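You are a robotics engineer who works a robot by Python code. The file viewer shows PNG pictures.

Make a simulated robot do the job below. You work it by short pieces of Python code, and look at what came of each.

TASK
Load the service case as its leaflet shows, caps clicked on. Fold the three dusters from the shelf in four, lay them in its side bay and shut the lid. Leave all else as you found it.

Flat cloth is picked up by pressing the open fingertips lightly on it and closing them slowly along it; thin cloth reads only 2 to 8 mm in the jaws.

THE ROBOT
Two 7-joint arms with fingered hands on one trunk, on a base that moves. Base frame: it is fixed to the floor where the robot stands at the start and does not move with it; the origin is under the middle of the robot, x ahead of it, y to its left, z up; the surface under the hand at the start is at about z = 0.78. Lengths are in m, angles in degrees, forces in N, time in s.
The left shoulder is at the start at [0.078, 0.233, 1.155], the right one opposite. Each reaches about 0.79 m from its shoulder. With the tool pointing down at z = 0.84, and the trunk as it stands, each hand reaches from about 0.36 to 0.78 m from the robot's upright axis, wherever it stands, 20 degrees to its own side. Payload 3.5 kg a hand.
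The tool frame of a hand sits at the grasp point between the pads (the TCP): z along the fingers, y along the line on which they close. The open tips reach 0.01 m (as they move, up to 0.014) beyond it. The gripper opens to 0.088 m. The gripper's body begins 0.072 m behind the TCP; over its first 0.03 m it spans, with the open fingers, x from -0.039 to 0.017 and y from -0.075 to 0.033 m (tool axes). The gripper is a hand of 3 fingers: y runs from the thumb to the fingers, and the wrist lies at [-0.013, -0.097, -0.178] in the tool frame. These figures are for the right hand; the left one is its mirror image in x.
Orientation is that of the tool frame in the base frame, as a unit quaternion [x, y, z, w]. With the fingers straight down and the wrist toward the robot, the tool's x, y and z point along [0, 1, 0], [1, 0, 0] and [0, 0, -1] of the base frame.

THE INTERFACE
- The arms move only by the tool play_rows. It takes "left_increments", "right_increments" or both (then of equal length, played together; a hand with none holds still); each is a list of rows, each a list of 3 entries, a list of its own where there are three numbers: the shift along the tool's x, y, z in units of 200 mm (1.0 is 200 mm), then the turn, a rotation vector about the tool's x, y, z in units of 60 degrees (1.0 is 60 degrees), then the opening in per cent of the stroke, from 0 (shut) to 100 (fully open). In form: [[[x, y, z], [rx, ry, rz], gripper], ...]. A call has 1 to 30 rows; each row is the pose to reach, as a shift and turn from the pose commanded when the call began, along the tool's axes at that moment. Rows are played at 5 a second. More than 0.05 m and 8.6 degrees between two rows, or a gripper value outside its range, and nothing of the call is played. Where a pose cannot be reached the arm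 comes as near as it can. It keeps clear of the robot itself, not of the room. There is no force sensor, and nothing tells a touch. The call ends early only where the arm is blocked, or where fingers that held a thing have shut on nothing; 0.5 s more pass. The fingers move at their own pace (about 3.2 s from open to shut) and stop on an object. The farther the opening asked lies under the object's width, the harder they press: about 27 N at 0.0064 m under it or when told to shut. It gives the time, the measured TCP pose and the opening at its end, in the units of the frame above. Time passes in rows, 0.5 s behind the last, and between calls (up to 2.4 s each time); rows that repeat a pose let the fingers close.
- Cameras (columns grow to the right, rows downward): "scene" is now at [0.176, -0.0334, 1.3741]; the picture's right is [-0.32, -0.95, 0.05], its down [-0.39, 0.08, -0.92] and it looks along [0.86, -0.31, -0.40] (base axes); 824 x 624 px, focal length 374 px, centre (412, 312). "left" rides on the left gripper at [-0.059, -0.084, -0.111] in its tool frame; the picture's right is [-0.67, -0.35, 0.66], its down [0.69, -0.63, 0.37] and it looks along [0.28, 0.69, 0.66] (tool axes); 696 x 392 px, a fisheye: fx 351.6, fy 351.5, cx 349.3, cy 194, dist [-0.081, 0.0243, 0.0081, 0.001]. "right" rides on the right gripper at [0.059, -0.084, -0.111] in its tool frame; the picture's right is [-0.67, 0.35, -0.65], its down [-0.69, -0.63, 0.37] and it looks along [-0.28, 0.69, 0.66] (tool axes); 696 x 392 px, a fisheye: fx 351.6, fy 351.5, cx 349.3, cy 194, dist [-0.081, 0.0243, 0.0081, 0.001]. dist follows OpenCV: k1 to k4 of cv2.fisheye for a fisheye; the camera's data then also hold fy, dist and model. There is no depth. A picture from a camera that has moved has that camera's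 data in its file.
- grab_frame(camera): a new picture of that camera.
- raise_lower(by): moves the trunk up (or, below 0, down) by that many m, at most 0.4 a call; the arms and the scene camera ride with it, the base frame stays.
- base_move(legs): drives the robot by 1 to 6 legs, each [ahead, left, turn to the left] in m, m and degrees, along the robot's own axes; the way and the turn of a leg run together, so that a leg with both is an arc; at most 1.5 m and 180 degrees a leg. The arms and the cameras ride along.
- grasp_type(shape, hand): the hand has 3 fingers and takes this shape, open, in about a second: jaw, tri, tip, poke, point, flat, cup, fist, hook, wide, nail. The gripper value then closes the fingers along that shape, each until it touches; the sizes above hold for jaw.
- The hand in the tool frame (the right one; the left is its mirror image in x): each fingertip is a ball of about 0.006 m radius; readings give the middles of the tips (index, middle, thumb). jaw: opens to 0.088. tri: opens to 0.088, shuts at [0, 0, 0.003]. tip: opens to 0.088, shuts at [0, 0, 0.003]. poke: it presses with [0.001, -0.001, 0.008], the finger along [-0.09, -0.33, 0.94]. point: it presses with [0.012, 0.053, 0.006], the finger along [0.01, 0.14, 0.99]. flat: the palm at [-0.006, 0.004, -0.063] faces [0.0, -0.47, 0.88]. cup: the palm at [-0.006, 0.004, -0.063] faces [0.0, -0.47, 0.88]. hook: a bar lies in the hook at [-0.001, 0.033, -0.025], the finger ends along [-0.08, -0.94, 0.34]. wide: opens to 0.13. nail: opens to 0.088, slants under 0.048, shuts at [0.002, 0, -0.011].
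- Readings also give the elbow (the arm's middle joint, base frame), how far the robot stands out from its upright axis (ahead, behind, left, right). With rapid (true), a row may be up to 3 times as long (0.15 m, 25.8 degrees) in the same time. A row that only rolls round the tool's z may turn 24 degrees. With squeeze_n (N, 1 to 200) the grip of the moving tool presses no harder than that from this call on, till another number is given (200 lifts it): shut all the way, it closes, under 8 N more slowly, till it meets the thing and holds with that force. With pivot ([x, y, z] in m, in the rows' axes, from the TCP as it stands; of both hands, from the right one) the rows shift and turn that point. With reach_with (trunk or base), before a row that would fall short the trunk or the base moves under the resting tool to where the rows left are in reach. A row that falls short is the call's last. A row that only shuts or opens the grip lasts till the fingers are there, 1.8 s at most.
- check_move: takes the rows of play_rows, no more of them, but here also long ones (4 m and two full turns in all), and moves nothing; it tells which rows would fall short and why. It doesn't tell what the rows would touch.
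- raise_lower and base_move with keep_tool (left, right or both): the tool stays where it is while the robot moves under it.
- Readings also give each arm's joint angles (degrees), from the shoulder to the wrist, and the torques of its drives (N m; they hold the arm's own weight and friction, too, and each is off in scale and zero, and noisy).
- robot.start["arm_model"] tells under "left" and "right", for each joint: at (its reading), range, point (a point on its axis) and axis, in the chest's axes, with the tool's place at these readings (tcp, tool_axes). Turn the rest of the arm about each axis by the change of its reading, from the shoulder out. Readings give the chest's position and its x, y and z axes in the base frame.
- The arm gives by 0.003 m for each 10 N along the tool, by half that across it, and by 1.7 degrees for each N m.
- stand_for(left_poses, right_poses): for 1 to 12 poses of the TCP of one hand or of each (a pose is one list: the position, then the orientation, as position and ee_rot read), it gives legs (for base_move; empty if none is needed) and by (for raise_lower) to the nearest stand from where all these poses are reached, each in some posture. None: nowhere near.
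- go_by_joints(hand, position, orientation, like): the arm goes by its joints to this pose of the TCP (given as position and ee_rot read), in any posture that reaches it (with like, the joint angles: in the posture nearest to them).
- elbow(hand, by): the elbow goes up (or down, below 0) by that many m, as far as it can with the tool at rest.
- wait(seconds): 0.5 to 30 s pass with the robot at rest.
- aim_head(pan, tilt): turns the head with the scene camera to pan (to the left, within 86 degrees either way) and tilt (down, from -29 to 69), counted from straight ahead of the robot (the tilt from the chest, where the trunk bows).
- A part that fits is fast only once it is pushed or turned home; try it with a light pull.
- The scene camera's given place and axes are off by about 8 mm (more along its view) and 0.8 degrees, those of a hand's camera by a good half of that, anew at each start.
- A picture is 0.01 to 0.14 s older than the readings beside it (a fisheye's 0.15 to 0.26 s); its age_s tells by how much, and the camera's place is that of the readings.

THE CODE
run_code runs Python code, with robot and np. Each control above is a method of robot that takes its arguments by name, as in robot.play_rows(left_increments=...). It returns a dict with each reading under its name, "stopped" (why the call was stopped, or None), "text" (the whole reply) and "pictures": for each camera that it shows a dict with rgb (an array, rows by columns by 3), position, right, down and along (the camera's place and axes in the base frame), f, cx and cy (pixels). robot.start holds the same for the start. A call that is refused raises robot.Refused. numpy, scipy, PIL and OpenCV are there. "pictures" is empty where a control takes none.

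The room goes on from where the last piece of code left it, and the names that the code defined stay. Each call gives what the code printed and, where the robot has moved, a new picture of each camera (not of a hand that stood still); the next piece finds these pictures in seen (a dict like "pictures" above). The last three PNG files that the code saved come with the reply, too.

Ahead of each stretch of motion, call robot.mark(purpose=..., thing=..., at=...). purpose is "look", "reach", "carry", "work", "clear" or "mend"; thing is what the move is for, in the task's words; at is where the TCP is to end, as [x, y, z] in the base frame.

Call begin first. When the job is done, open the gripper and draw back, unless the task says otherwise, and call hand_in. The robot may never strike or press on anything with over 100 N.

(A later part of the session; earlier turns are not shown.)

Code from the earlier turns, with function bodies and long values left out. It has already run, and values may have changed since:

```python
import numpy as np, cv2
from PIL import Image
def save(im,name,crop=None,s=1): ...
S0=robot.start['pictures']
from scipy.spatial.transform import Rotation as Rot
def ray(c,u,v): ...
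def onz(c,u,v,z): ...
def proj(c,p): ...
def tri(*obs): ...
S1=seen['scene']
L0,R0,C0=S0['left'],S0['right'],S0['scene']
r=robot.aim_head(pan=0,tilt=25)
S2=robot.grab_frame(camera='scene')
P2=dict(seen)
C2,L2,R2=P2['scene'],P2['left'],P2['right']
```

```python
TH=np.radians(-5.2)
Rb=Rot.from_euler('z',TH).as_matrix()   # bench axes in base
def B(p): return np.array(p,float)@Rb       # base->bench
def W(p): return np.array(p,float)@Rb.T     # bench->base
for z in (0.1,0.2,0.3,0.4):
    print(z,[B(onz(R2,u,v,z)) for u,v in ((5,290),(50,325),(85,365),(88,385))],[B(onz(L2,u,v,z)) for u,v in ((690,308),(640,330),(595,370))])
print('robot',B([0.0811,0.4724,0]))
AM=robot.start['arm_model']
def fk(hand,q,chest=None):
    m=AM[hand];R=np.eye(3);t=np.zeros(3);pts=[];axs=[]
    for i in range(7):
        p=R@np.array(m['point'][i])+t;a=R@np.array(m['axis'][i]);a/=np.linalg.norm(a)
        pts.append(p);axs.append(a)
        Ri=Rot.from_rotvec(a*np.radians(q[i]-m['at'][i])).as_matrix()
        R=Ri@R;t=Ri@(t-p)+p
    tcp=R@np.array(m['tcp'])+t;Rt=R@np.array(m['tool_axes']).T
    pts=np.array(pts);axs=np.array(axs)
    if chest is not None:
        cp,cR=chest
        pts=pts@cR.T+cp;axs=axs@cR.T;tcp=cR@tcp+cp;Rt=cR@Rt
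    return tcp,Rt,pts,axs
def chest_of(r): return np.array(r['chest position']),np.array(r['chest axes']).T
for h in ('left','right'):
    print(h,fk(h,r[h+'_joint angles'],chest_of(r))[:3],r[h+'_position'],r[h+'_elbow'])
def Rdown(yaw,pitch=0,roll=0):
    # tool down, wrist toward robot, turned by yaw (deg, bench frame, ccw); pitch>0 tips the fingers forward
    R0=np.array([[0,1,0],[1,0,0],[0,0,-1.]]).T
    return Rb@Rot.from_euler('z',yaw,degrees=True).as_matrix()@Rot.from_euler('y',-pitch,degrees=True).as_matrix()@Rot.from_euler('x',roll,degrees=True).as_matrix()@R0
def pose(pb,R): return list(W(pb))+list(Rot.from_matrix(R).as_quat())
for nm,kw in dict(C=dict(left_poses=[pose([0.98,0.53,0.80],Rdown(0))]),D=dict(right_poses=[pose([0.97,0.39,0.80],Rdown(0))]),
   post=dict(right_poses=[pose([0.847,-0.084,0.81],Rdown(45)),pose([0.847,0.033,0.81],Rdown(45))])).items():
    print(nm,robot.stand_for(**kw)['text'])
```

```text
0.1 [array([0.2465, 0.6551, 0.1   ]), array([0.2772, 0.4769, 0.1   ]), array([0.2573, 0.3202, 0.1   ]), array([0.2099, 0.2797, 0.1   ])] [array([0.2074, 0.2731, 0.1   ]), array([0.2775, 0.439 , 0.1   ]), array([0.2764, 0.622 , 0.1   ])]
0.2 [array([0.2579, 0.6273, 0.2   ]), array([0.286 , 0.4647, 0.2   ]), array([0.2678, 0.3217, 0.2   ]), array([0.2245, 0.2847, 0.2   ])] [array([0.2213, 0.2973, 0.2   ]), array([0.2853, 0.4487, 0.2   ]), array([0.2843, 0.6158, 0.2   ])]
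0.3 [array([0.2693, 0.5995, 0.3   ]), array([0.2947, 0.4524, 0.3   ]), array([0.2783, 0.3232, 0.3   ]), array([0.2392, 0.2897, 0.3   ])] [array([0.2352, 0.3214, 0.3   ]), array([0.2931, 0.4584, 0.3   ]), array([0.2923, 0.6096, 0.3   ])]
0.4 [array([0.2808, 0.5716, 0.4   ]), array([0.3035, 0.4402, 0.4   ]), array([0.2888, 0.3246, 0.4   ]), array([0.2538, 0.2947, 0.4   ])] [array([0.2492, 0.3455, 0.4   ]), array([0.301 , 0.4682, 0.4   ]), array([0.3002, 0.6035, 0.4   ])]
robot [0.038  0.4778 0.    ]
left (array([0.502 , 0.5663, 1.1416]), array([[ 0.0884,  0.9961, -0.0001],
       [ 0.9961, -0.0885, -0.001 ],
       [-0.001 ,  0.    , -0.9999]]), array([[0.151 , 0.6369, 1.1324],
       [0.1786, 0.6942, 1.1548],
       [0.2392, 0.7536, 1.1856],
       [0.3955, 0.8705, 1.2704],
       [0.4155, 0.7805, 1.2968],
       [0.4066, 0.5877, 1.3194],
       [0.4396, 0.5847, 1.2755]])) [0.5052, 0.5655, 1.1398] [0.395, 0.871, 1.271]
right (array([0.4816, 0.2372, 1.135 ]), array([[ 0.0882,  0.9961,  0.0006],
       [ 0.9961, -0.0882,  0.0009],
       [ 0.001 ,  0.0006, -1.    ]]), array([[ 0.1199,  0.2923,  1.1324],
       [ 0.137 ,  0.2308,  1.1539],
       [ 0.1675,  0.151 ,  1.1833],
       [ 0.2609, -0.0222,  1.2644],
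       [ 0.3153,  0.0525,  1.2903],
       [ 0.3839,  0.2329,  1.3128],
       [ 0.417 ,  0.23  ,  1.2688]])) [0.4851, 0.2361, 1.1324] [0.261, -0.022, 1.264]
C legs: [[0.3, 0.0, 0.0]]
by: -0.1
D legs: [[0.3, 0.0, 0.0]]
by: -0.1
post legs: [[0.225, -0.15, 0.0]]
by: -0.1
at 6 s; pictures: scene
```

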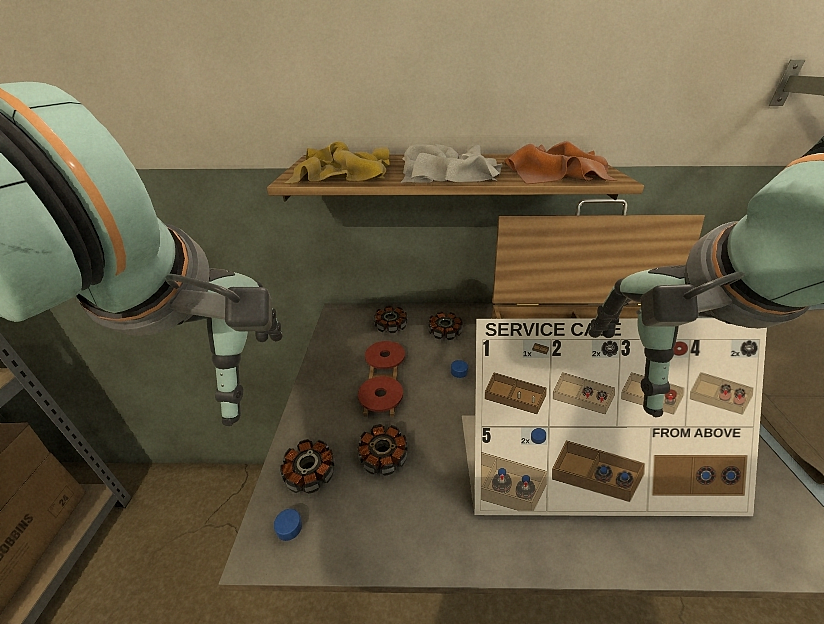

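```python
def gam(a,g=0.6): return (255*(np.asarray(a)/255.)**g).astype(np.uint8)
save(gam(S1['rgb']),'a.png',(150,400,700,624),2.4)
save(gam(C2['rgb']),'b.png',(180,540,824,624),2)
save(gam(S0['right']['rgb']),'c.png',(0,100,300,392),3)
print(B(onz(S1,337,500,0.0)),B(onz(S1,575,615,0.0)),B(onz(S1,337,500,0.72)),B(onz(S1,575,615,0.72)))
```

```text
[0.7326 0.7061 0.    ] [ 0.7193 -0.1364  0.    ] [0.4323 0.3578 0.72  ] [ 0.4261 -0.0376  0.72  ]
at 6 s; pictures: a.png, b.png, c.png
```

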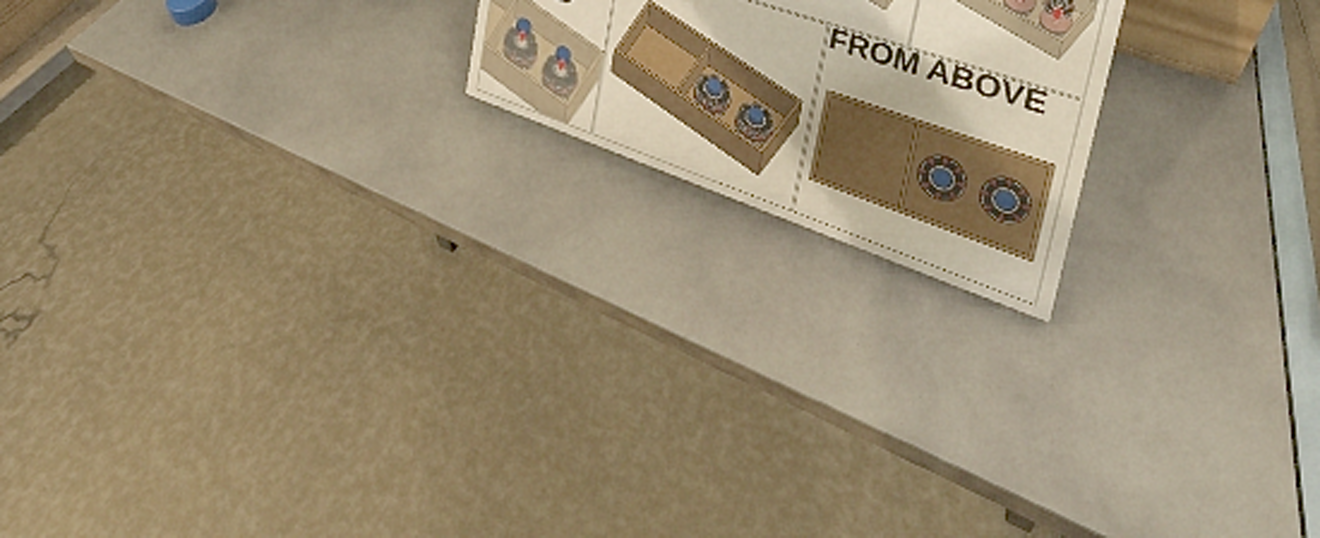

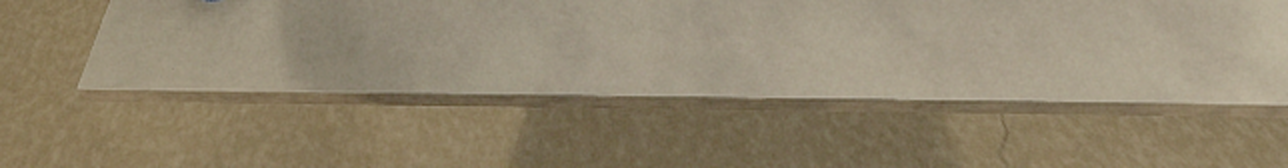

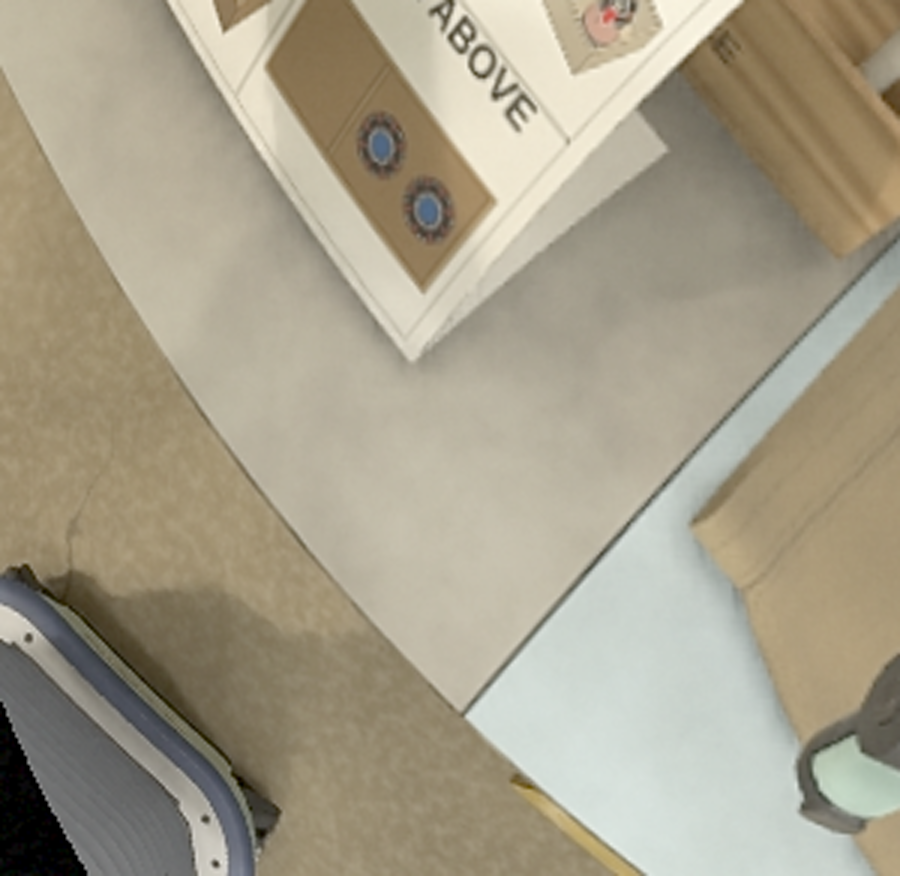

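```python
robot.mark(purpose='look',thing='room for the base at the bench',at=[0.505,0.565,1.14])
r=robot.aim_head(pan=-35,tilt=66)
C3=robot.grab_frame(camera='scene')['pictures']['scene']
print({a:b for a,b in C3.items() if a!='rgb'})
save(gam(C3['rgb']),'a.png',None,1.6)
```

```text
{'position': array([0.1946, 0.4223, 1.3024]), 'right': array([-0.6387, -0.7643,  0.0888]), 'down': array([-0.7516,  0.595 , -0.2846]), 'along': array([ 0.1647, -0.2486, -0.9545]), 'f': 374.3, 'cx': 412.0, 'cy': 312.0, 'age_s': 0.022}
at 7 s; pictures: scene, a.png
```

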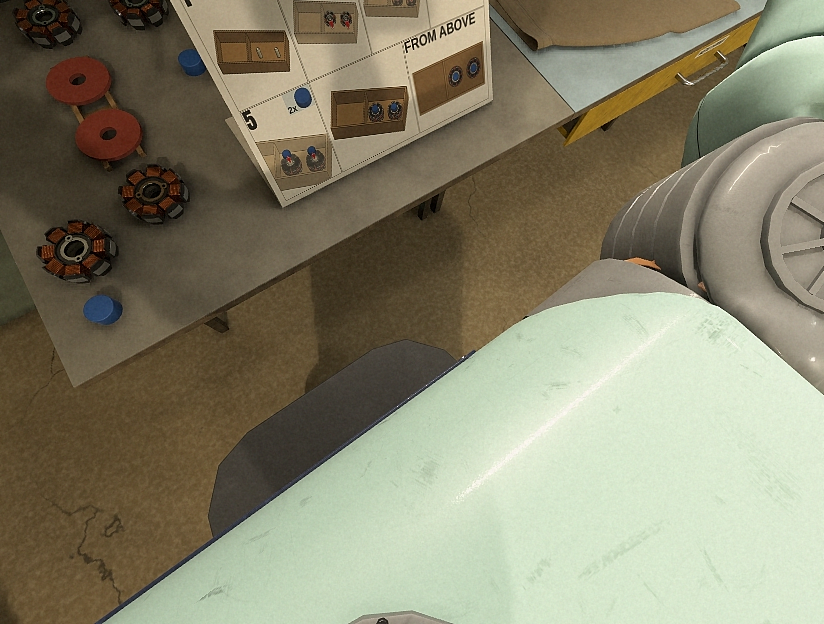

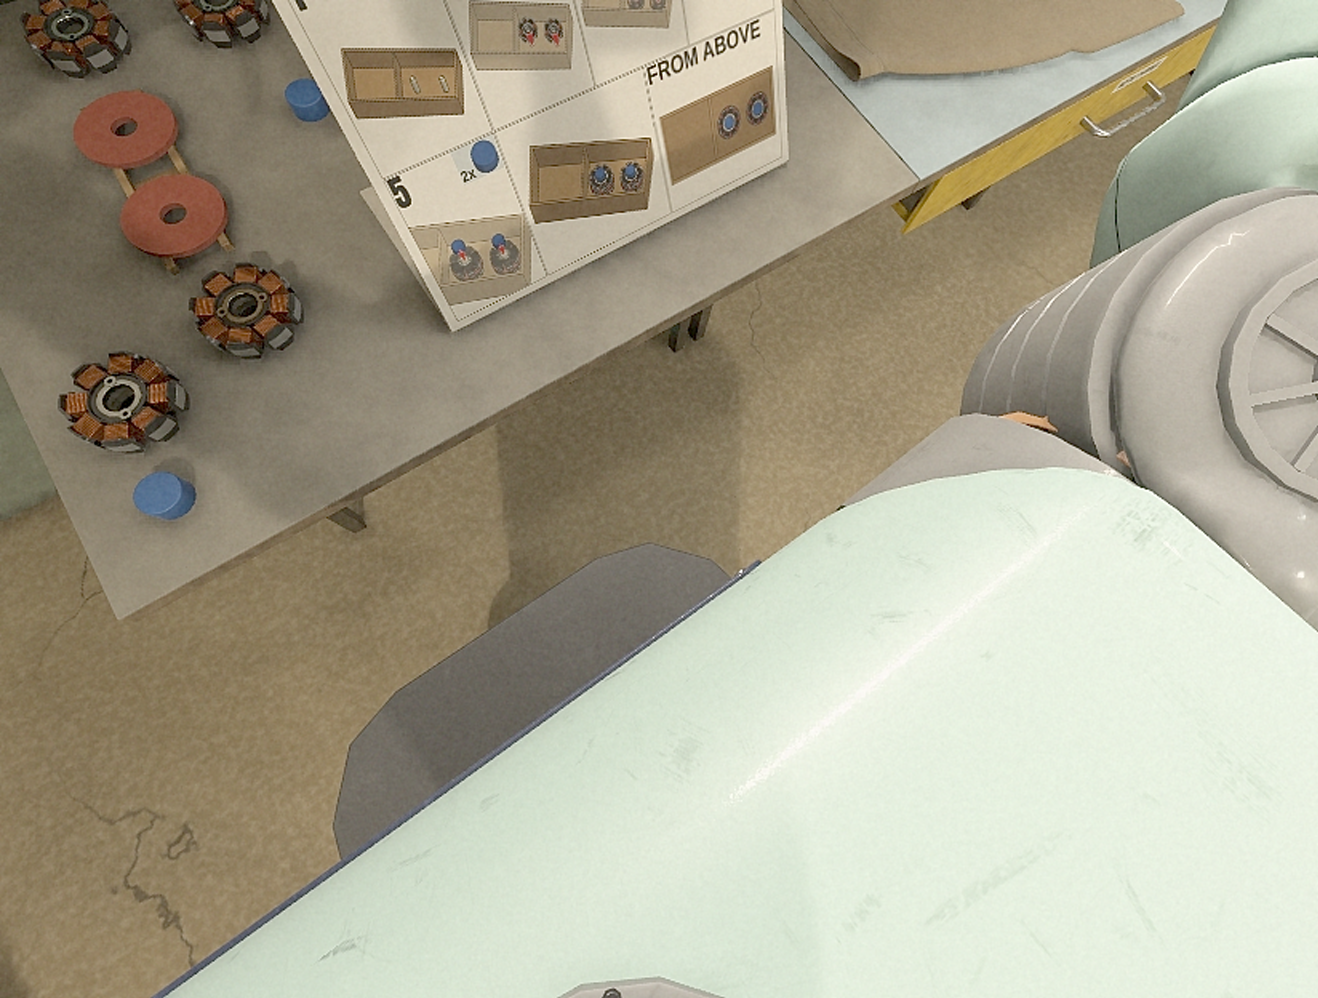

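```python
for z in (1.15,1.0,0.78,0.3):
    print(z,[B(onz(C3,u,v,z)) for u,v in ((215,538),(340,450),(472,352))])
print('base',[B(onz(C3,u,v,0.3)) for u,v in ((247,432),(372,350),(405,340),(208,515))])
print('edge',[B(onz(C3,u,v,0.78)) for u,v in ((75,387),(300,266),(575,112))])
print('legs',[B(onz(C3,u,v,0.0)) for u,v in ((222,332),(421,219),(434,212),(605,130))])
print('handle',[B(onz(C3,u,v,0.70)) for u,v in ((690,84),(727,61))])
print('stA',B(tri((C2,307,461),(L2,455,261),(R2,63,72),(C3,74,248),(S1,263,369))[0]))
print('tblFL',tri((C2,219,584),(L2,471,388),(C3,75,387),(S1,179,421)))
```

```text
1.15 [array([0.1556, 0.5051, 1.15  ]), array([0.1555, 0.4549, 1.15  ]), array([0.1571, 0.3899, 1.15  ])]
1.0 [array([0.1556, 0.571 , 1.    ]), array([0.1555, 0.4714, 1.    ]), array([0.1586, 0.3423, 1.    ])]
0.78 [array([0.1557, 0.6676, 0.78  ]), array([0.1554, 0.4956, 0.78  ]), array([0.1609, 0.2725, 0.78  ])]
0.3 [array([0.1558, 0.8783, 0.3   ]), array([0.1553, 0.5483, 0.3   ]), array([0.1658, 0.1202, 0.3   ])]
base [array([0.3211, 0.7122, 0.3   ]), array([0.3228, 0.3454, 0.3   ]), array([0.2962, 0.2556, 0.3   ]), array([0.2077, 0.8697, 0.3   ])]
edge [array([0.4121, 0.7301, 0.78  ]), array([0.4066, 0.4095, 0.78  ]), array([ 0.4076, -0.1566,  0.78  ])]
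legs [array([0.7092, 0.7092, 0.    ]), array([ 0.7055, -0.1271,  0.    ]), array([ 0.7038, -0.1896,  0.    ]), array([ 0.6365, -1.1003,  0.    ])]
handle [array([ 0.3698, -0.5392,  0.7   ]), array([ 0.3721, -0.6755,  0.7   ])]
stA [0.5857 0.65   0.801 ]
tblFL (array([0.4858, 0.6945, 0.7704]), [0.006595723564134086, 0.00524803467075438, 0.003635109901533963, 0.002210864198816636])
at 7 s; pictures: none, as the robot has not moved
```

```python
def grid(c,crop,s,pts=None,g=0.75,step=10,circles=None):
    x0,y0,x1,y1=crop
    a=gam(c['rgb'],g)[y0:y1,x0:x1]
    a=cv2.resize(a,None,fx=s,fy=s,interpolation=cv2.INTER_CUBIC).copy()
    f=lambda u,v:(int(round((u-x0+0.5)*s-0.5)),int(round((v-y0+0.5)*s-0.5)))
    for u in range((x0//step+1)*step,x1,step):
        p=f(u,y0);cv2.line(a,(p[0],0),(p[0],6),(255,255,0),1)
        if (u//step)%2==0: cv2.putText(a,str(u),(p[0]-12,17),0,0.38,(255,255,0),1)
    for v in range((y0//step+1)*step,y1,step):
        p=f(x0,v);cv2.line(a,(0,p[1]),(6,p[1]),(255,255,0),1)
        if (v//step)%2==0: cv2.putText(a,str(v),(8,p[1]+4),0,0.38,(255,255,0),1)
    if pts is not None:
        for u,v in np.atleast_2d(pts): cv2.circle(a,f(u,v),1,(0,255,0),-1)
    return a
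def sphere_outline(c,p,rad,n=40):
    d=np.array(p)-c['position'];d/=np.linalg.norm(d);e1=np.cross(d,[0.3,0.2,1]);e1/=np.linalg.norm(e1);e2=np.cross(d,e1)
    return proj(c,[p+rad*(np.cos(t)*e1+np.sin(t)*e2) for t in np.linspace(0,2*np.pi,n,endpoint=False)])
def toolpose(r,h): return np.array(r[h+'_position']),Rot.from_quat(r[h+'_ee_rot']).as_matrix()
st=robot.start
ims=[]
for h in ('right','left'):
    p,R=toolpose(st,h);c=S0[h]
    print(h,'cam in tool',R.T@(c['position']-p),R.T@c['right'],R.T@c['down'],R.T@c['along'])
    tips=[p+R@np.array(t) for t in st[h+'_fingertips']]
    print(proj(c,tips))
    o=np.vstack([sphere_outline(c,t,0.006) for t in tips])
    u=proj(c,tips)
    for k in (0,2):
        x,y=u[k].astype(int);y=min(y,360)
        ims.append(grid(c,(x-35,y-30,x+35,y+30),8,o))
Image.fromarray(np.vstack([np.hstack(ims[:2]),np.hstack(ims[2:])])).save('a.png')
```

```text
right cam in tool [ 0.0579 -0.0849 -0.11  ] [-0.6697  0.3482 -0.656 ] [-0.6859 -0.6285  0.3667] [-0.2845  0.6956  0.6596]
[[366.8616 180.5233]
 [383.7705 198.7493]
 [288.1915 355.1312]]
left cam in tool [-0.0578 -0.0846 -0.1108] [-0.6691 -0.3492  0.6561] [ 0.6863 -0.629   0.3652] [0.2852 0.6946 0.6604]
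[[333.2886 181.349 ]
 [317.8565 198.6323]
 [413.7927 356.6399]]
at 7 s; pictures: a.png
```

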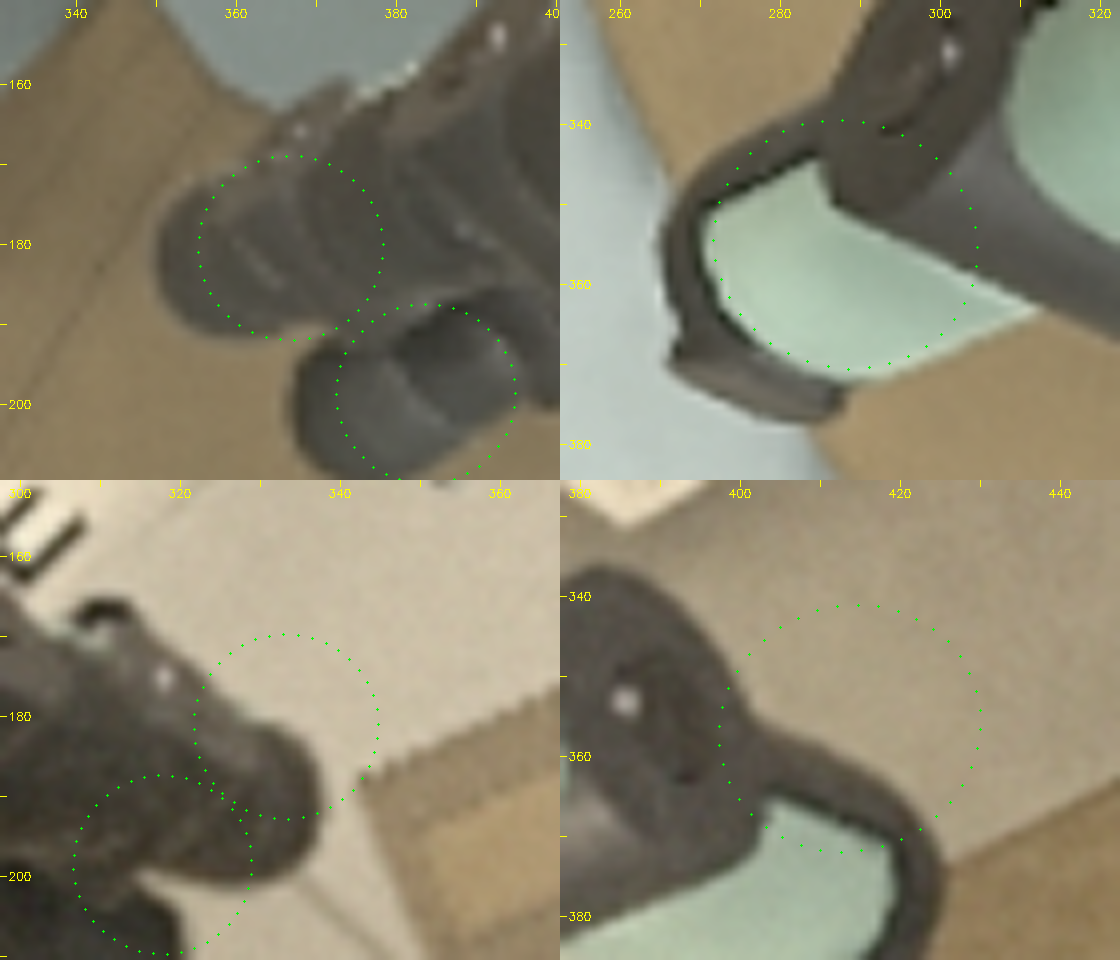

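```python
from scipy import ndimage as ndi
def score(c,col):
    a=c['rgb'].astype(float);s=a.sum(2)+20
    if col=='blue': return (a[...,2]-a[...,0])/s
    if col=='red': return (a[...,0]-a[...,1])/s
def blob(c,u,v,col,th=None,rad=40):
    sc=cv2.GaussianBlur(score(c,col),(0,0),0.7)
    x0,y0=max(0,int(u-rad)),max(0,int(v-rad));w=sc[y0:int(v+rad),x0:int(u+rad)]
    w=cv2.resize(w,None,fx=4,fy=4,interpolation=cv2.INTER_CUBIC)
    if th is None: th={'blue':0.06,'red':0.15}[col]
    m=ndi.binary_fill_holes(w>th);l,n=ndi.label(m)
    k=l[int((v-y0)*4),int((u-x0)*4)]
    if k==0: return None
    ys,xs=np.nonzero(l==k)
    return np.array([(xs.mean()+0.5)/4-0.5+x0,(ys.mean()+0.5)/4-0.5+y0]),len(xs)/16
PIC=dict(C0=C0,R0=R0,L0=L0,C1=S1,C2=C2,L2=L2,R2=R2,C3=C3)
cand={
 'icap':('blue',dict(C0=(94,552),L0=(377,253),C2=(538,436),R2=(235,234),L2=(624,52),C3=(303,98))),
 'fa1':('blue',dict(C0=(301,562),L0=(552,164),R0=(126,148),C1=(542,474),C2=(706,475),R2=(344,369),C3=(456,76))),
 'fa2':('blue',dict(C0=(328,558),L0=(572,147),R0=(143,170),C1=(569,483),C2=(731,475),R2=(361,380),C3=(473,67))),
 'idisc':('red',dict(C0=(258,427),L0=(428,69),C1=(534,341))),
 'cap1':('blue',dict(C1=(230,401),C2=(287,524),L2=(486,318),C3=(102,310))),
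 'cap2':('blue',dict(C2=(459,368),L2=(492,61))),
 'disc1':('red',dict(C2=(380,393),L2=(454,145),R2=(171,71),C3=(109,134))),
 'disc2':('red',dict(C2=(385,354),L2=(419,110),R2=(215,47),C3=(78,80))),
}
OBS=[]
for n,(col,d) in cand.items():
    for k,(u,v) in d.items():
        b=blob(PIC[k],u,v,col);print(n,k,(u,v),b)
        if b is not None: OBS.append((n,k,b[0][0],b[0][1],0.6))
def tiles(lst,half=14,s=7,cols=6):
    ims=[]
    for nm,k,u,v in lst:
        c=PIC[k];a=cv2.copyMakeBorder(gam(c['rgb'],0.75),40,40,40,40,cv2.BORDER_CONSTANT)
        M=np.array([[1/s,0,u+40-half],[0,1/s,v+40-half]])
        t=cv2.warpAffine(a,M,(2*half*s,2*half*s),flags=cv2.INTER_CUBIC|cv2.WARP_INVERSE_MAP)
        m=half*s;cv2.drawMarker(t,(m,m),(0,255,0),cv2.MARKER_CROSS,9,1)
        cv2.putText(t,f'{nm} {k} {u:.1f},{v:.1f}',(2,12),0,0.38,(255,255,0),1);ims.append(t)
    while len(ims)%cols: ims.append(np.zeros_like(ims[0]))
    return np.vstack([np.hstack(ims[i:i+cols]) for i in range(0,len(ims),cols)])
man=[('lBL','C1',345,439),('lBL','L0',386,331),('lBL','C2',475,516),('lBL','L2',623,168),('lBL','R2',132,239),('lBL','C3',283,207),
('lBR','C1',587,533),('lBR','C0',357,600),('lBR','L0',607,164),('lBR','R0',137,220),('lBR','C2',754,516),('lBR','C3',493,100),
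('lTR','C1',635,330),('lTR','C0',345,387),('lTR','R0',299,53),('lTL','C2',477,319),('lTL','R2',285,60),('lTL','L0',233,208),
('lidTR','C1',705,227),('lidTR','C0',385,288),('lidTR','R0',447,51),('lidTR','C2',704,215),('lidTL','C2',499,216),('lidTL','R2',430,32),
('lidTL','C1',477,207),('lidTL','C0',178,295),('lidTL','L0',246,49),('tFL','C2',219,584),('tFL','L2',471,388),('tFL','C3',75,387),
('tFL','C1',179,421),('tFR','R0',155,338),('tFR','C3',575,112),('post','C0',362,405),('post','R0',309,108),('post','C1',632,357)]
Image.fromarray(tiles(man)).save('a.png')
```

```text
icap C0 (94, 552) (array([ 93.691 , 551.0295]), 307.5)
icap L0 (377, 253) (array([376.6828, 252.8365]), 170.75)
icap C2 (538, 436) (array([538.2557, 435.2967]), 186.0)
icap R2 (235, 234) (array([234.9573, 234.2665]), 272.9375)
icap L2 (624, 52) (array([623.9906,  52.4435]), 141.125)
icap C3 (303, 98) (array([302.4131,  96.926 ]), 255.0)
fa1 C0 (301, 562) (array([300.8299, 562.279 ]), 51.9375)
fa1 L0 (552, 164) (array([552.084 , 164.2601]), 38.5)
fa1 R0 (126, 148) (array([126.566 , 148.0748]), 41.0625)
fa1 C1 (542, 474) (array([541.9885, 473.7264]), 42.6875)
fa1 C2 (706, 475) (array([705.4829, 475.0678]), 40.6875)
fa1 R2 (344, 369) (array([344.0392, 369.083 ]), 25.6875)
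fa1 C3 (456, 76) (array([455.2108,  76.123 ]), 31.3125)
fa2 C0 (328, 558) (array([327.8778, 557.2936]), 51.0625)
fa2 L0 (572, 147) (array([571.6237, 146.4094]), 36.3125)
fa2 R0 (143, 170) (array([142.2802, 169.657 ]), 44.5)
fa2 C1 (569, 483) (array([568.4436, 482.9802]), 47.375)
fa2 C2 (731, 475) (array([730.4842, 475.0532]), 40.9375)
fa2 R2 (361, 380) (array([360.5907, 379.6007]), 21.875)
fa2 C3 (473, 67) (array([473.0865,  67.5481]), 31.6875)
idisc C0 (258, 427) (array([258.0437, 426.6847]), 209.25)
idisc L0 (428, 69) (array([428.0287,  68.8969]), 281.875)
idisc C1 (534, 341) (array([533.4912, 341.2106]), 185.0)
cap1 C1 (230, 401) (array([229.2336, 400.6075]), 301.5625)
cap1 C2 (287, 524) (array([287.4358, 524.1473]), 688.5625)
cap1 L2 (486, 318) (array([485.6183, 317.6325]), 618.6875)
cap1 C3 (102, 310) (array([102.1929, 309.4589]), 889.0)
cap2 C2 (459, 368) (array([458.9159, 368.4796]), 254.4375)
cap2 L2 (492, 61) (array([491.6678,  61.2277]), 324.4375)
disc1 C2 (380, 393) (array([380.0167, 393.5512]), 1376.1875)
disc1 L2 (454, 145) (array([452.8985, 145.3101]), 2077.125)
disc1 R2 (171, 71) (array([170.6081,  71.9658]), 1731.5625)
disc1 C3 (109, 134) (array([108.4735, 134.6946]), 2917.0625)
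disc2 C2 (385, 354) (array([384.5007, 354.7423]), 940.4375)
disc2 L2 (419, 110) (array([418.5947, 110.3601]), 1384.25)
disc2 R2 (215, 47) (array([214.1192,  47.4674]), 1196.3125)
disc2 C3 (78, 80) (array([78.2764, 80.9411]), 2565.75)
at 7 s; pictures: a.png
```

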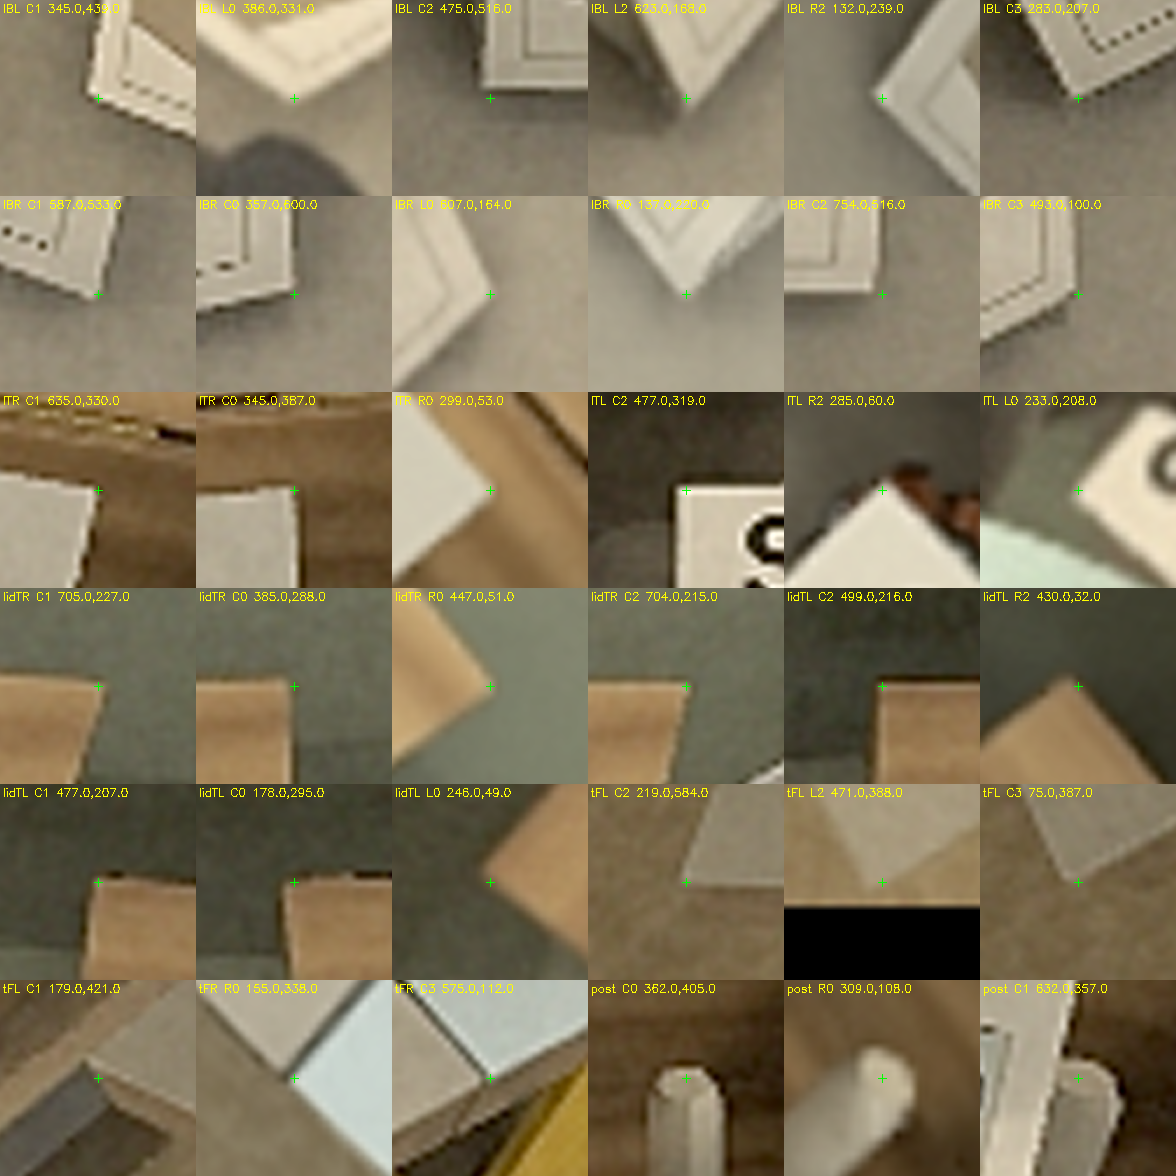

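```python
from scipy.optimize import least_squares
man=[('lBL','C1',343.6,438.5),('lBL','L0',386,331.3),('lBL','C2',473.9,514.6),('lBL','L2',623.3,169.5),('lBL','R2',130.8,238.5),('lBL','C3',282.6,207),
('lBR','C1',586.8,533.6),('lBR','C0',356.8,599.4),('lBR','L0',607.3,164),('lBR','R0',136.8,220.3),('lBR','C2',753,515.7),('lBR','C3',492.8,99.8),
('lTR','C1',634.8,329.7),('lTR','C0',345,386.7),('lTR','R0',299.2,53),('lTL','C2',475.8,318.3),('lTL','R2',285.3,58.5),('lTL','L0',232.3,208),
('lidTR','C1',705.8,226.4),('lidTR','C0',384.5,287.2),('lidTR','R0',447.5,51.3),('lidTR','C2',704.2,214.5),('lidTL','C2',498.4,215.5),('lidTL','R2',428.5,30.3),
('lidTL','C1',476.5,206.4),('lidTL','C0',176.5,294.7),('lidTL','L0',244.7,47.3),('tFL','C2',218.3,584),('tFL','L2',468.8,388.7),('tFL','C3',74,387),
('tFL','C1',176.8,418.5),('tFR','R0',154.2,337.7),('tFR','C3',575,112),('post','C0',362,405.5),('post','R0',309.5,107.5),('post','C1',632.5,357.3)]
OBS+= [m+(0.7,) for m in man]
CAMOF=lambda k:{'C':'scene','L':'left','R':'right'}[k[0]]
STAND={k:(0 if k[1] in '01' else 1) for k in PIC}
FIX=[]  # (picture key, world point, u, v, sigma)
for h,k,uv in (('right','R0',[(360.5,182),(377.5,201),(281.5,357)]),('left','L0',[(327,190.5),(310,209),(409.5,374)])):
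    p,R=toolpose(st,h)
    for t,(u,v),sg in zip(st[h+'_fingertips'],uv,(1.5,1.5,3)): FIX.append((k,p+R@np.array(t),u,v,sg))
CAL={n:np.zeros(6) for n in ('scene','left','right')}
def corr(c,x,s=None):
    M=np.array([c['right'],c['down'],c['along']]).T
    U,_,Vt=np.linalg.svd(M);M=U@Vt
    p=np.array(c['position'])+M@x[:3];M2=M@Rot.from_rotvec(x[3:]).as_matrix()
    if s is not None:
        Rz=Rot.from_rotvec([0,0,s[2]]).as_matrix();o=np.array(c['position']);p=o+Rz@(p-o)+[s[0],s[1],0];M2=Rz@M2
    d=dict(c);d.update(position=p,right=M2[:,0],down=M2[:,1],along=M2[:,2]);return d
def BA(stand_sigma=(0.003,0.003,0.002),pic_sigma=(0.0005,0.001),verbose=True):
    names=sorted({o[0] for o in OBS if sum(q[0]==o[0] for q in OBS)>1});ob=[o for o in OBS if o[0] in names]
    P0=np.array([tri(*[(corr(PIC[k],CAL[CAMOF(k)]),u,v) for n,k,u,v,s in ob if n==nm])[0] for nm in names])
    stands=sorted(set(STAND.values()));keys=sorted(PIC);ns=len(stands);nk=len(keys)
    cams=['scene','left','right']
    def unpack(x): return x[:18].reshape(3,6),x[18:18+3*ns].reshape(ns,3),x[18+3*ns:18+3*ns+6*nk].reshape(nk,6),x[18+3*ns+6*nk:].reshape(-1,3)
    def res(x):
        cal,sx,px,P=unpack(x);out=[]
        cc={k:corr(PIC[k],cal[cams.index(CAMOF(k))]+px[keys.index(k)],sx[stands.index(STAND[k])]) for k in keys}
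        for n,k,u,v,s in ob: out+=list((proj(cc[k],P[names.index(n)])-[u,v])/s)
        for k,p,u,v,s in FIX: out+=list((proj(corr(PIC[k],cal[cams.index(CAMOF(k))]),p)-[u,v])/s)
        out+=list((cal/np.array([[.006]*3+[.01]*3,[.004]*3+[.007]*3,[.004]*3+[.007]*3])).ravel())
        out+=list((sx/np.array(stand_sigma)).ravel())+list((px/np.array([pic_sigma[0]]*3+[pic_sigma[1]]*3)).ravel())
        return np.array(out)
    x0=np.concatenate([np.concatenate([CAL[c] for c in cams]),np.zeros(3*ns+6*nk),P0.ravel()])
    s=least_squares(res,x0,loss='soft_l1',f_scale=2,x_scale=0.003)
    cal,sx,px,P=unpack(s.x);rr=res(s.x)
    for i,c in enumerate(cams): CAL[c]=cal[i]
    if verbose:
        print('cal',cal,'\nstands',sx,'rms',np.sqrt(np.mean(rr[:2*len(ob)]**2)))
        for i,o in enumerate(ob):
            if np.hypot(*rr[2*i:2*i+2])>2.2: print('  big',o[:2],rr[2*i:2*i+2])
        print('fix',rr[2*len(ob):2*len(ob)+2*len(FIX)])
        for n,p in zip(names,P): print(n,B(p))
    return dict(zip(names,P))
PTS=BA()
def cam(c,name): return corr(c,CAL[name])
```

```text
cal [[ 0.0032 -0.0044 -0.0084 -0.0079  0.0003  0.0094]
 [ 0.0028 -0.0057  0.0062 -0.006   0.0012  0.0059]
 [ 0.0029 -0.0019 -0.0019 -0.0044  0.0018  0.0035]] 
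stands [[ 0.0001 -0.0004 -0.0001]
 [-0.0001  0.0004 -0.0002]] rms 0.21332797329465877
fix [-0.0642  0.4279 -0.0769 -0.3003  0.0112 -0.4825 -0.2116 -0.1818  0.7471
 -0.8023 -0.366   0.4386]
cap1 [0.4918 0.6599 0.7899]
cap2 [0.8224 0.3683 0.7908]
disc1 [0.7486 0.5384 0.7932]
disc2 [0.8683 0.5359 0.7933]
fa1 [0.5319 0.033  0.8409]
fa2 [ 0.5312 -0.0041  0.841 ]
icap [0.5658 0.2841 0.8936]
idisc [0.6268 0.0813 1.0092]
lBL [0.505  0.3796 0.7856]
lBR [ 0.4987 -0.041   0.786 ]
lTL [0.6558 0.3778 1.0461]
lTR [ 0.6501 -0.0432  1.0458]
lidTL [0.9996 0.281  1.0754]
lidTR [ 0.9881 -0.1597  1.0767]
post [ 0.8274 -0.0862  0.8674]
tFL [0.4192 0.7355 0.7795]
tFR [ 0.4016 -0.1642  0.7798]
at 7 s; pictures: none, as the robot has not moved
```

```python
K={k:cam(c,CAMOF(k)) for k,c in PIC.items()}
def T(*o): 
    p,e=tri(*[(K[k],u,v) for k,u,v in o]);return B(p),np.round(e,4)
def circ(pb,rad,n=48): return np.array([W(np.array(pb)+rad*np.array([np.cos(t),np.sin(t),0])) for t in np.linspace(0,2*np.pi,n,endpoint=False)])
m2=[('A','C2',307,462),('A','L2',454.3,261),('A','R2',62.5,72),('A','C3',73.5,248),('A','C1',262.5,369),('B','C1',314.5,374),
    ('B','C2',382.5,445.5),('B','L2',505.5,187),('B','R2',118.5,113),('B','C3',152,190),('C','C2',390,316),('C','L2',386.5,76),('C','R2',256,26),('C','C3',44,15),('D','C2',445.5,322),('D','L2',436,37)]
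Image.fromarray(tiles(m2,half=20,s=6,cols=5)).save('a.png')
for n in 'ABCD': print(n,T(*[o[1:] for o in m2 if o[0]==n]))
```

```text
A (array([0.5846, 0.6485, 0.8048]), array([0.0005, 0.0009, 0.0014, 0.0005, 0.0008]))
B (array([0.614 , 0.5243, 0.8061]), array([0.0011, 0.0006, 0.001 , 0.0006, 0.0003]))
C (array([0.9907, 0.5264, 0.8147]), array([0.002 , 0.0014, 0.003 , 0.0016]))
D (array([0.9888, 0.3847, 0.7973]), array([0.0004, 0.0004]))
at 7 s; pictures: a.png
```

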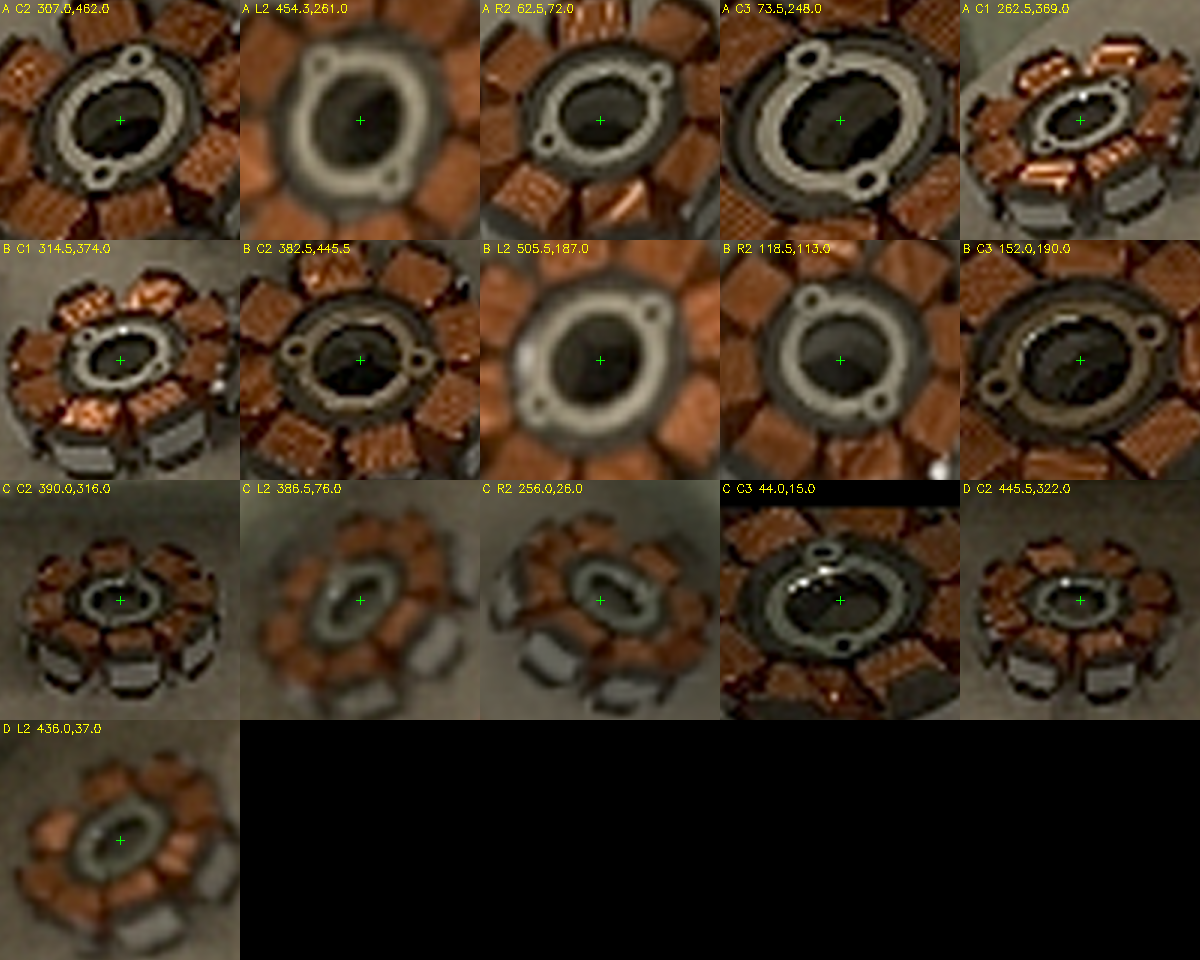

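```python
def ortho(c,u0,u1,v0,v1,z,ppm=4000,g=0.75,step=0.01,marks=(),circles=(),lab=2):
    H=int((u1-u0)*ppm);Wd=int((v1-v0)*ppm)
    uu=u1-(np.arange(H)+.5)/ppm;vv=v1-(np.arange(Wd)+.5)/ppm
    U,V=np.meshgrid(uu,vv,indexing='ij')
    P=W(np.stack([U.ravel(),V.ravel(),np.full(U.size,z)],1))
    q=proj(c,P).astype(np.float32).reshape(H,Wd,2)
    a=cv2.remap(gam(c['rgb'],g),q[...,0],q[...,1],cv2.INTER_CUBIC).copy()
    f=lambda u,v:(int(round((v1-v)*ppm-.5)),int(round((u1-u)*ppm-.5)))
    if step:
        for i in range(int(np.ceil(u0/step)),int(u1/step)+1):
            y=f(i*step,v1)[1];cv2.line(a,(0,y),(6,y),(255,255,0),1)
            if i%lab==0: cv2.putText(a,f'{i*step:.2f}',(8,y+4),0,0.38,(255,255,0),1)
        for i in range(int(np.ceil(v0/step)),int(np.floor(v1/step))+1):
            x=f(u1,i*step)[0];cv2.line(a,(x,0),(x,6),(255,255,0),1)
            if i%lab==0: cv2.putText(a,f'{i*step:.2f}',(x-14,17),0,0.38,(255,255,0),1)
    for m in marks: cv2.drawMarker(a,f(m[0],m[1]),(0,255,0),cv2.MARKER_CROSS,9,1)
    for u,v,rad in circles:
        for t in np.linspace(0,2*np.pi,48,endpoint=False): cv2.circle(a,f(u+rad*np.cos(t),v+rad*np.sin(t)),1,(0,255,0),-1)
    return a
def around(c,p,z,h=0.055,rads=(),ppm=3600,**k): return ortho(c,p[0]-h,p[0]+h+1e-9,p[1]-h,p[1]+h+1e-9,z,ppm,marks=[p],circles=[(p[0],p[1],x) for x in rads],**k)
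def mosaic(ims,cols,name='a.png'):
    h=max(i.shape[0] for i in ims);w=max(i.shape[1] for i in ims)
    ims=[cv2.copyMakeBorder(i,0,h-i.shape[0]+2,0,w-i.shape[1]+2,cv2.BORDER_CONSTANT) for i in ims]
    while len(ims)%cols: ims.append(np.zeros_like(ims[0]))
    Image.fromarray(np.vstack([np.hstack(ims[i:i+cols]) for i in range(0,len(ims),cols)])).save(name)
A_=(0.5846,0.6485);B_=(0.614,0.5243)
mosaic([around(K[k],p,0.806,rads=(0.011,0.042)) for p in (A_,B_) for k in ('L2','C3','R2')]+
       [around(K['L2'],(0.7486,0.5384),0.7955,rads=(0.01,0.045)),around(K['C3'],(0.7486,0.5384),0.7955,rads=(0.01,0.045)),around(K['L2'],(0.4918,0.6599),0.80,rads=(0.017,))],3)
```

```text
at 7 s; pictures: a.png
```

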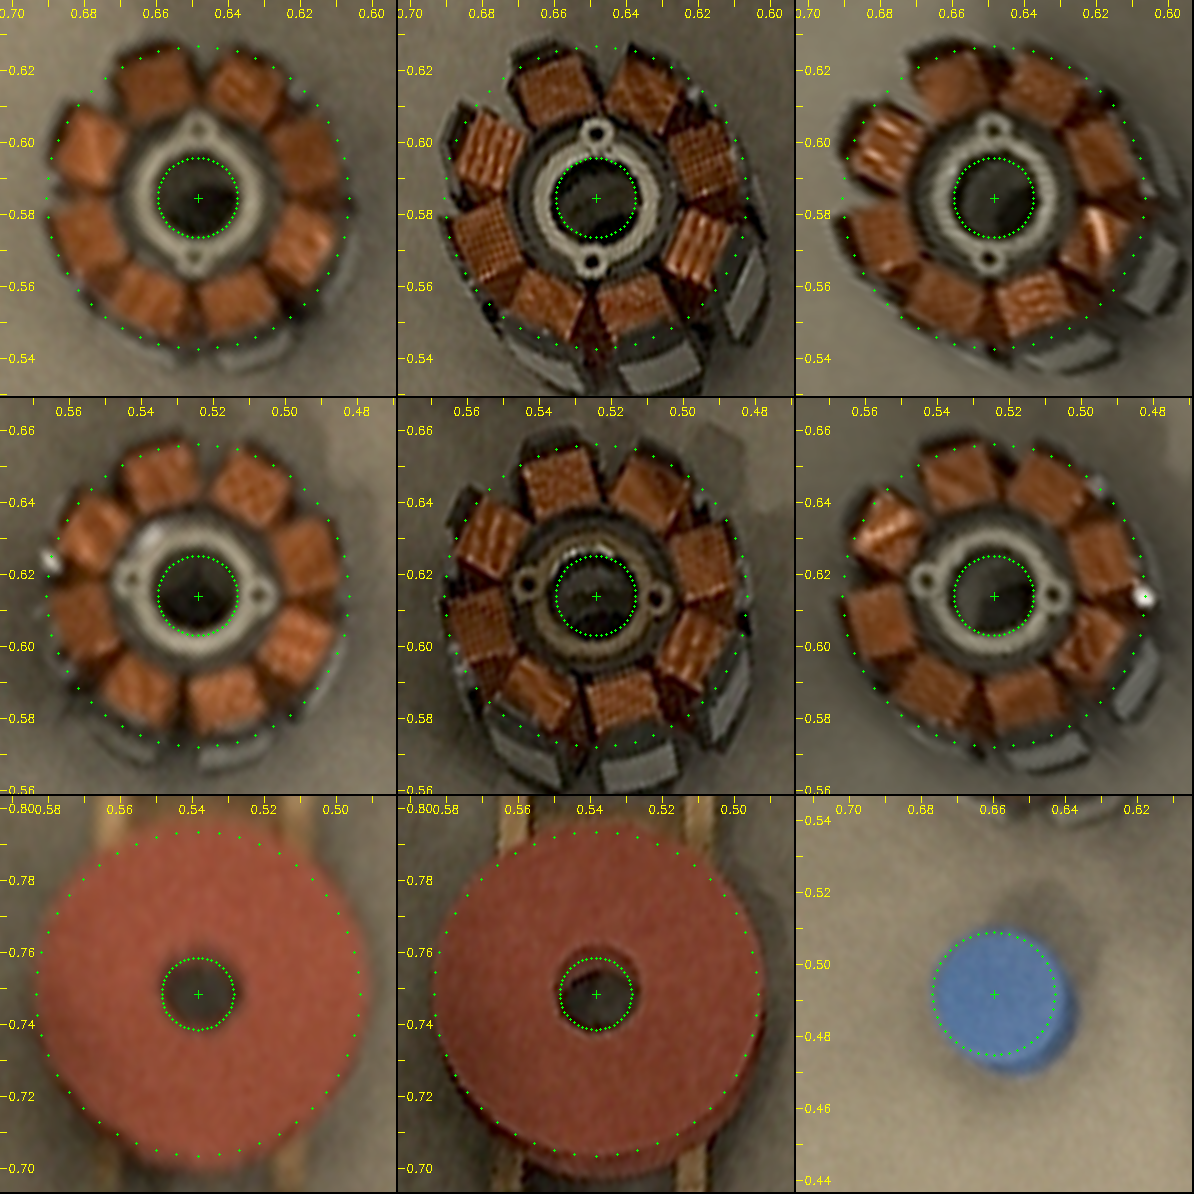

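```python
mosaic([grid(K['C0'],(330,355,420,475),5),grid(K['R0'],(260,85,380,200),5),grid(K['C1'],(610,310,700,445),4),grid(K['C2'],(485,190,645,325),4)],2)
mosaic([grid(K['C2'],(255,130,655,215),3),grid(K['C0'],(0,215,330,300),3.6),grid(K['C1'],(365,125,620,225),4)],1,'b.png')
```

```text
at 7 s; pictures: a.png, b.png
```

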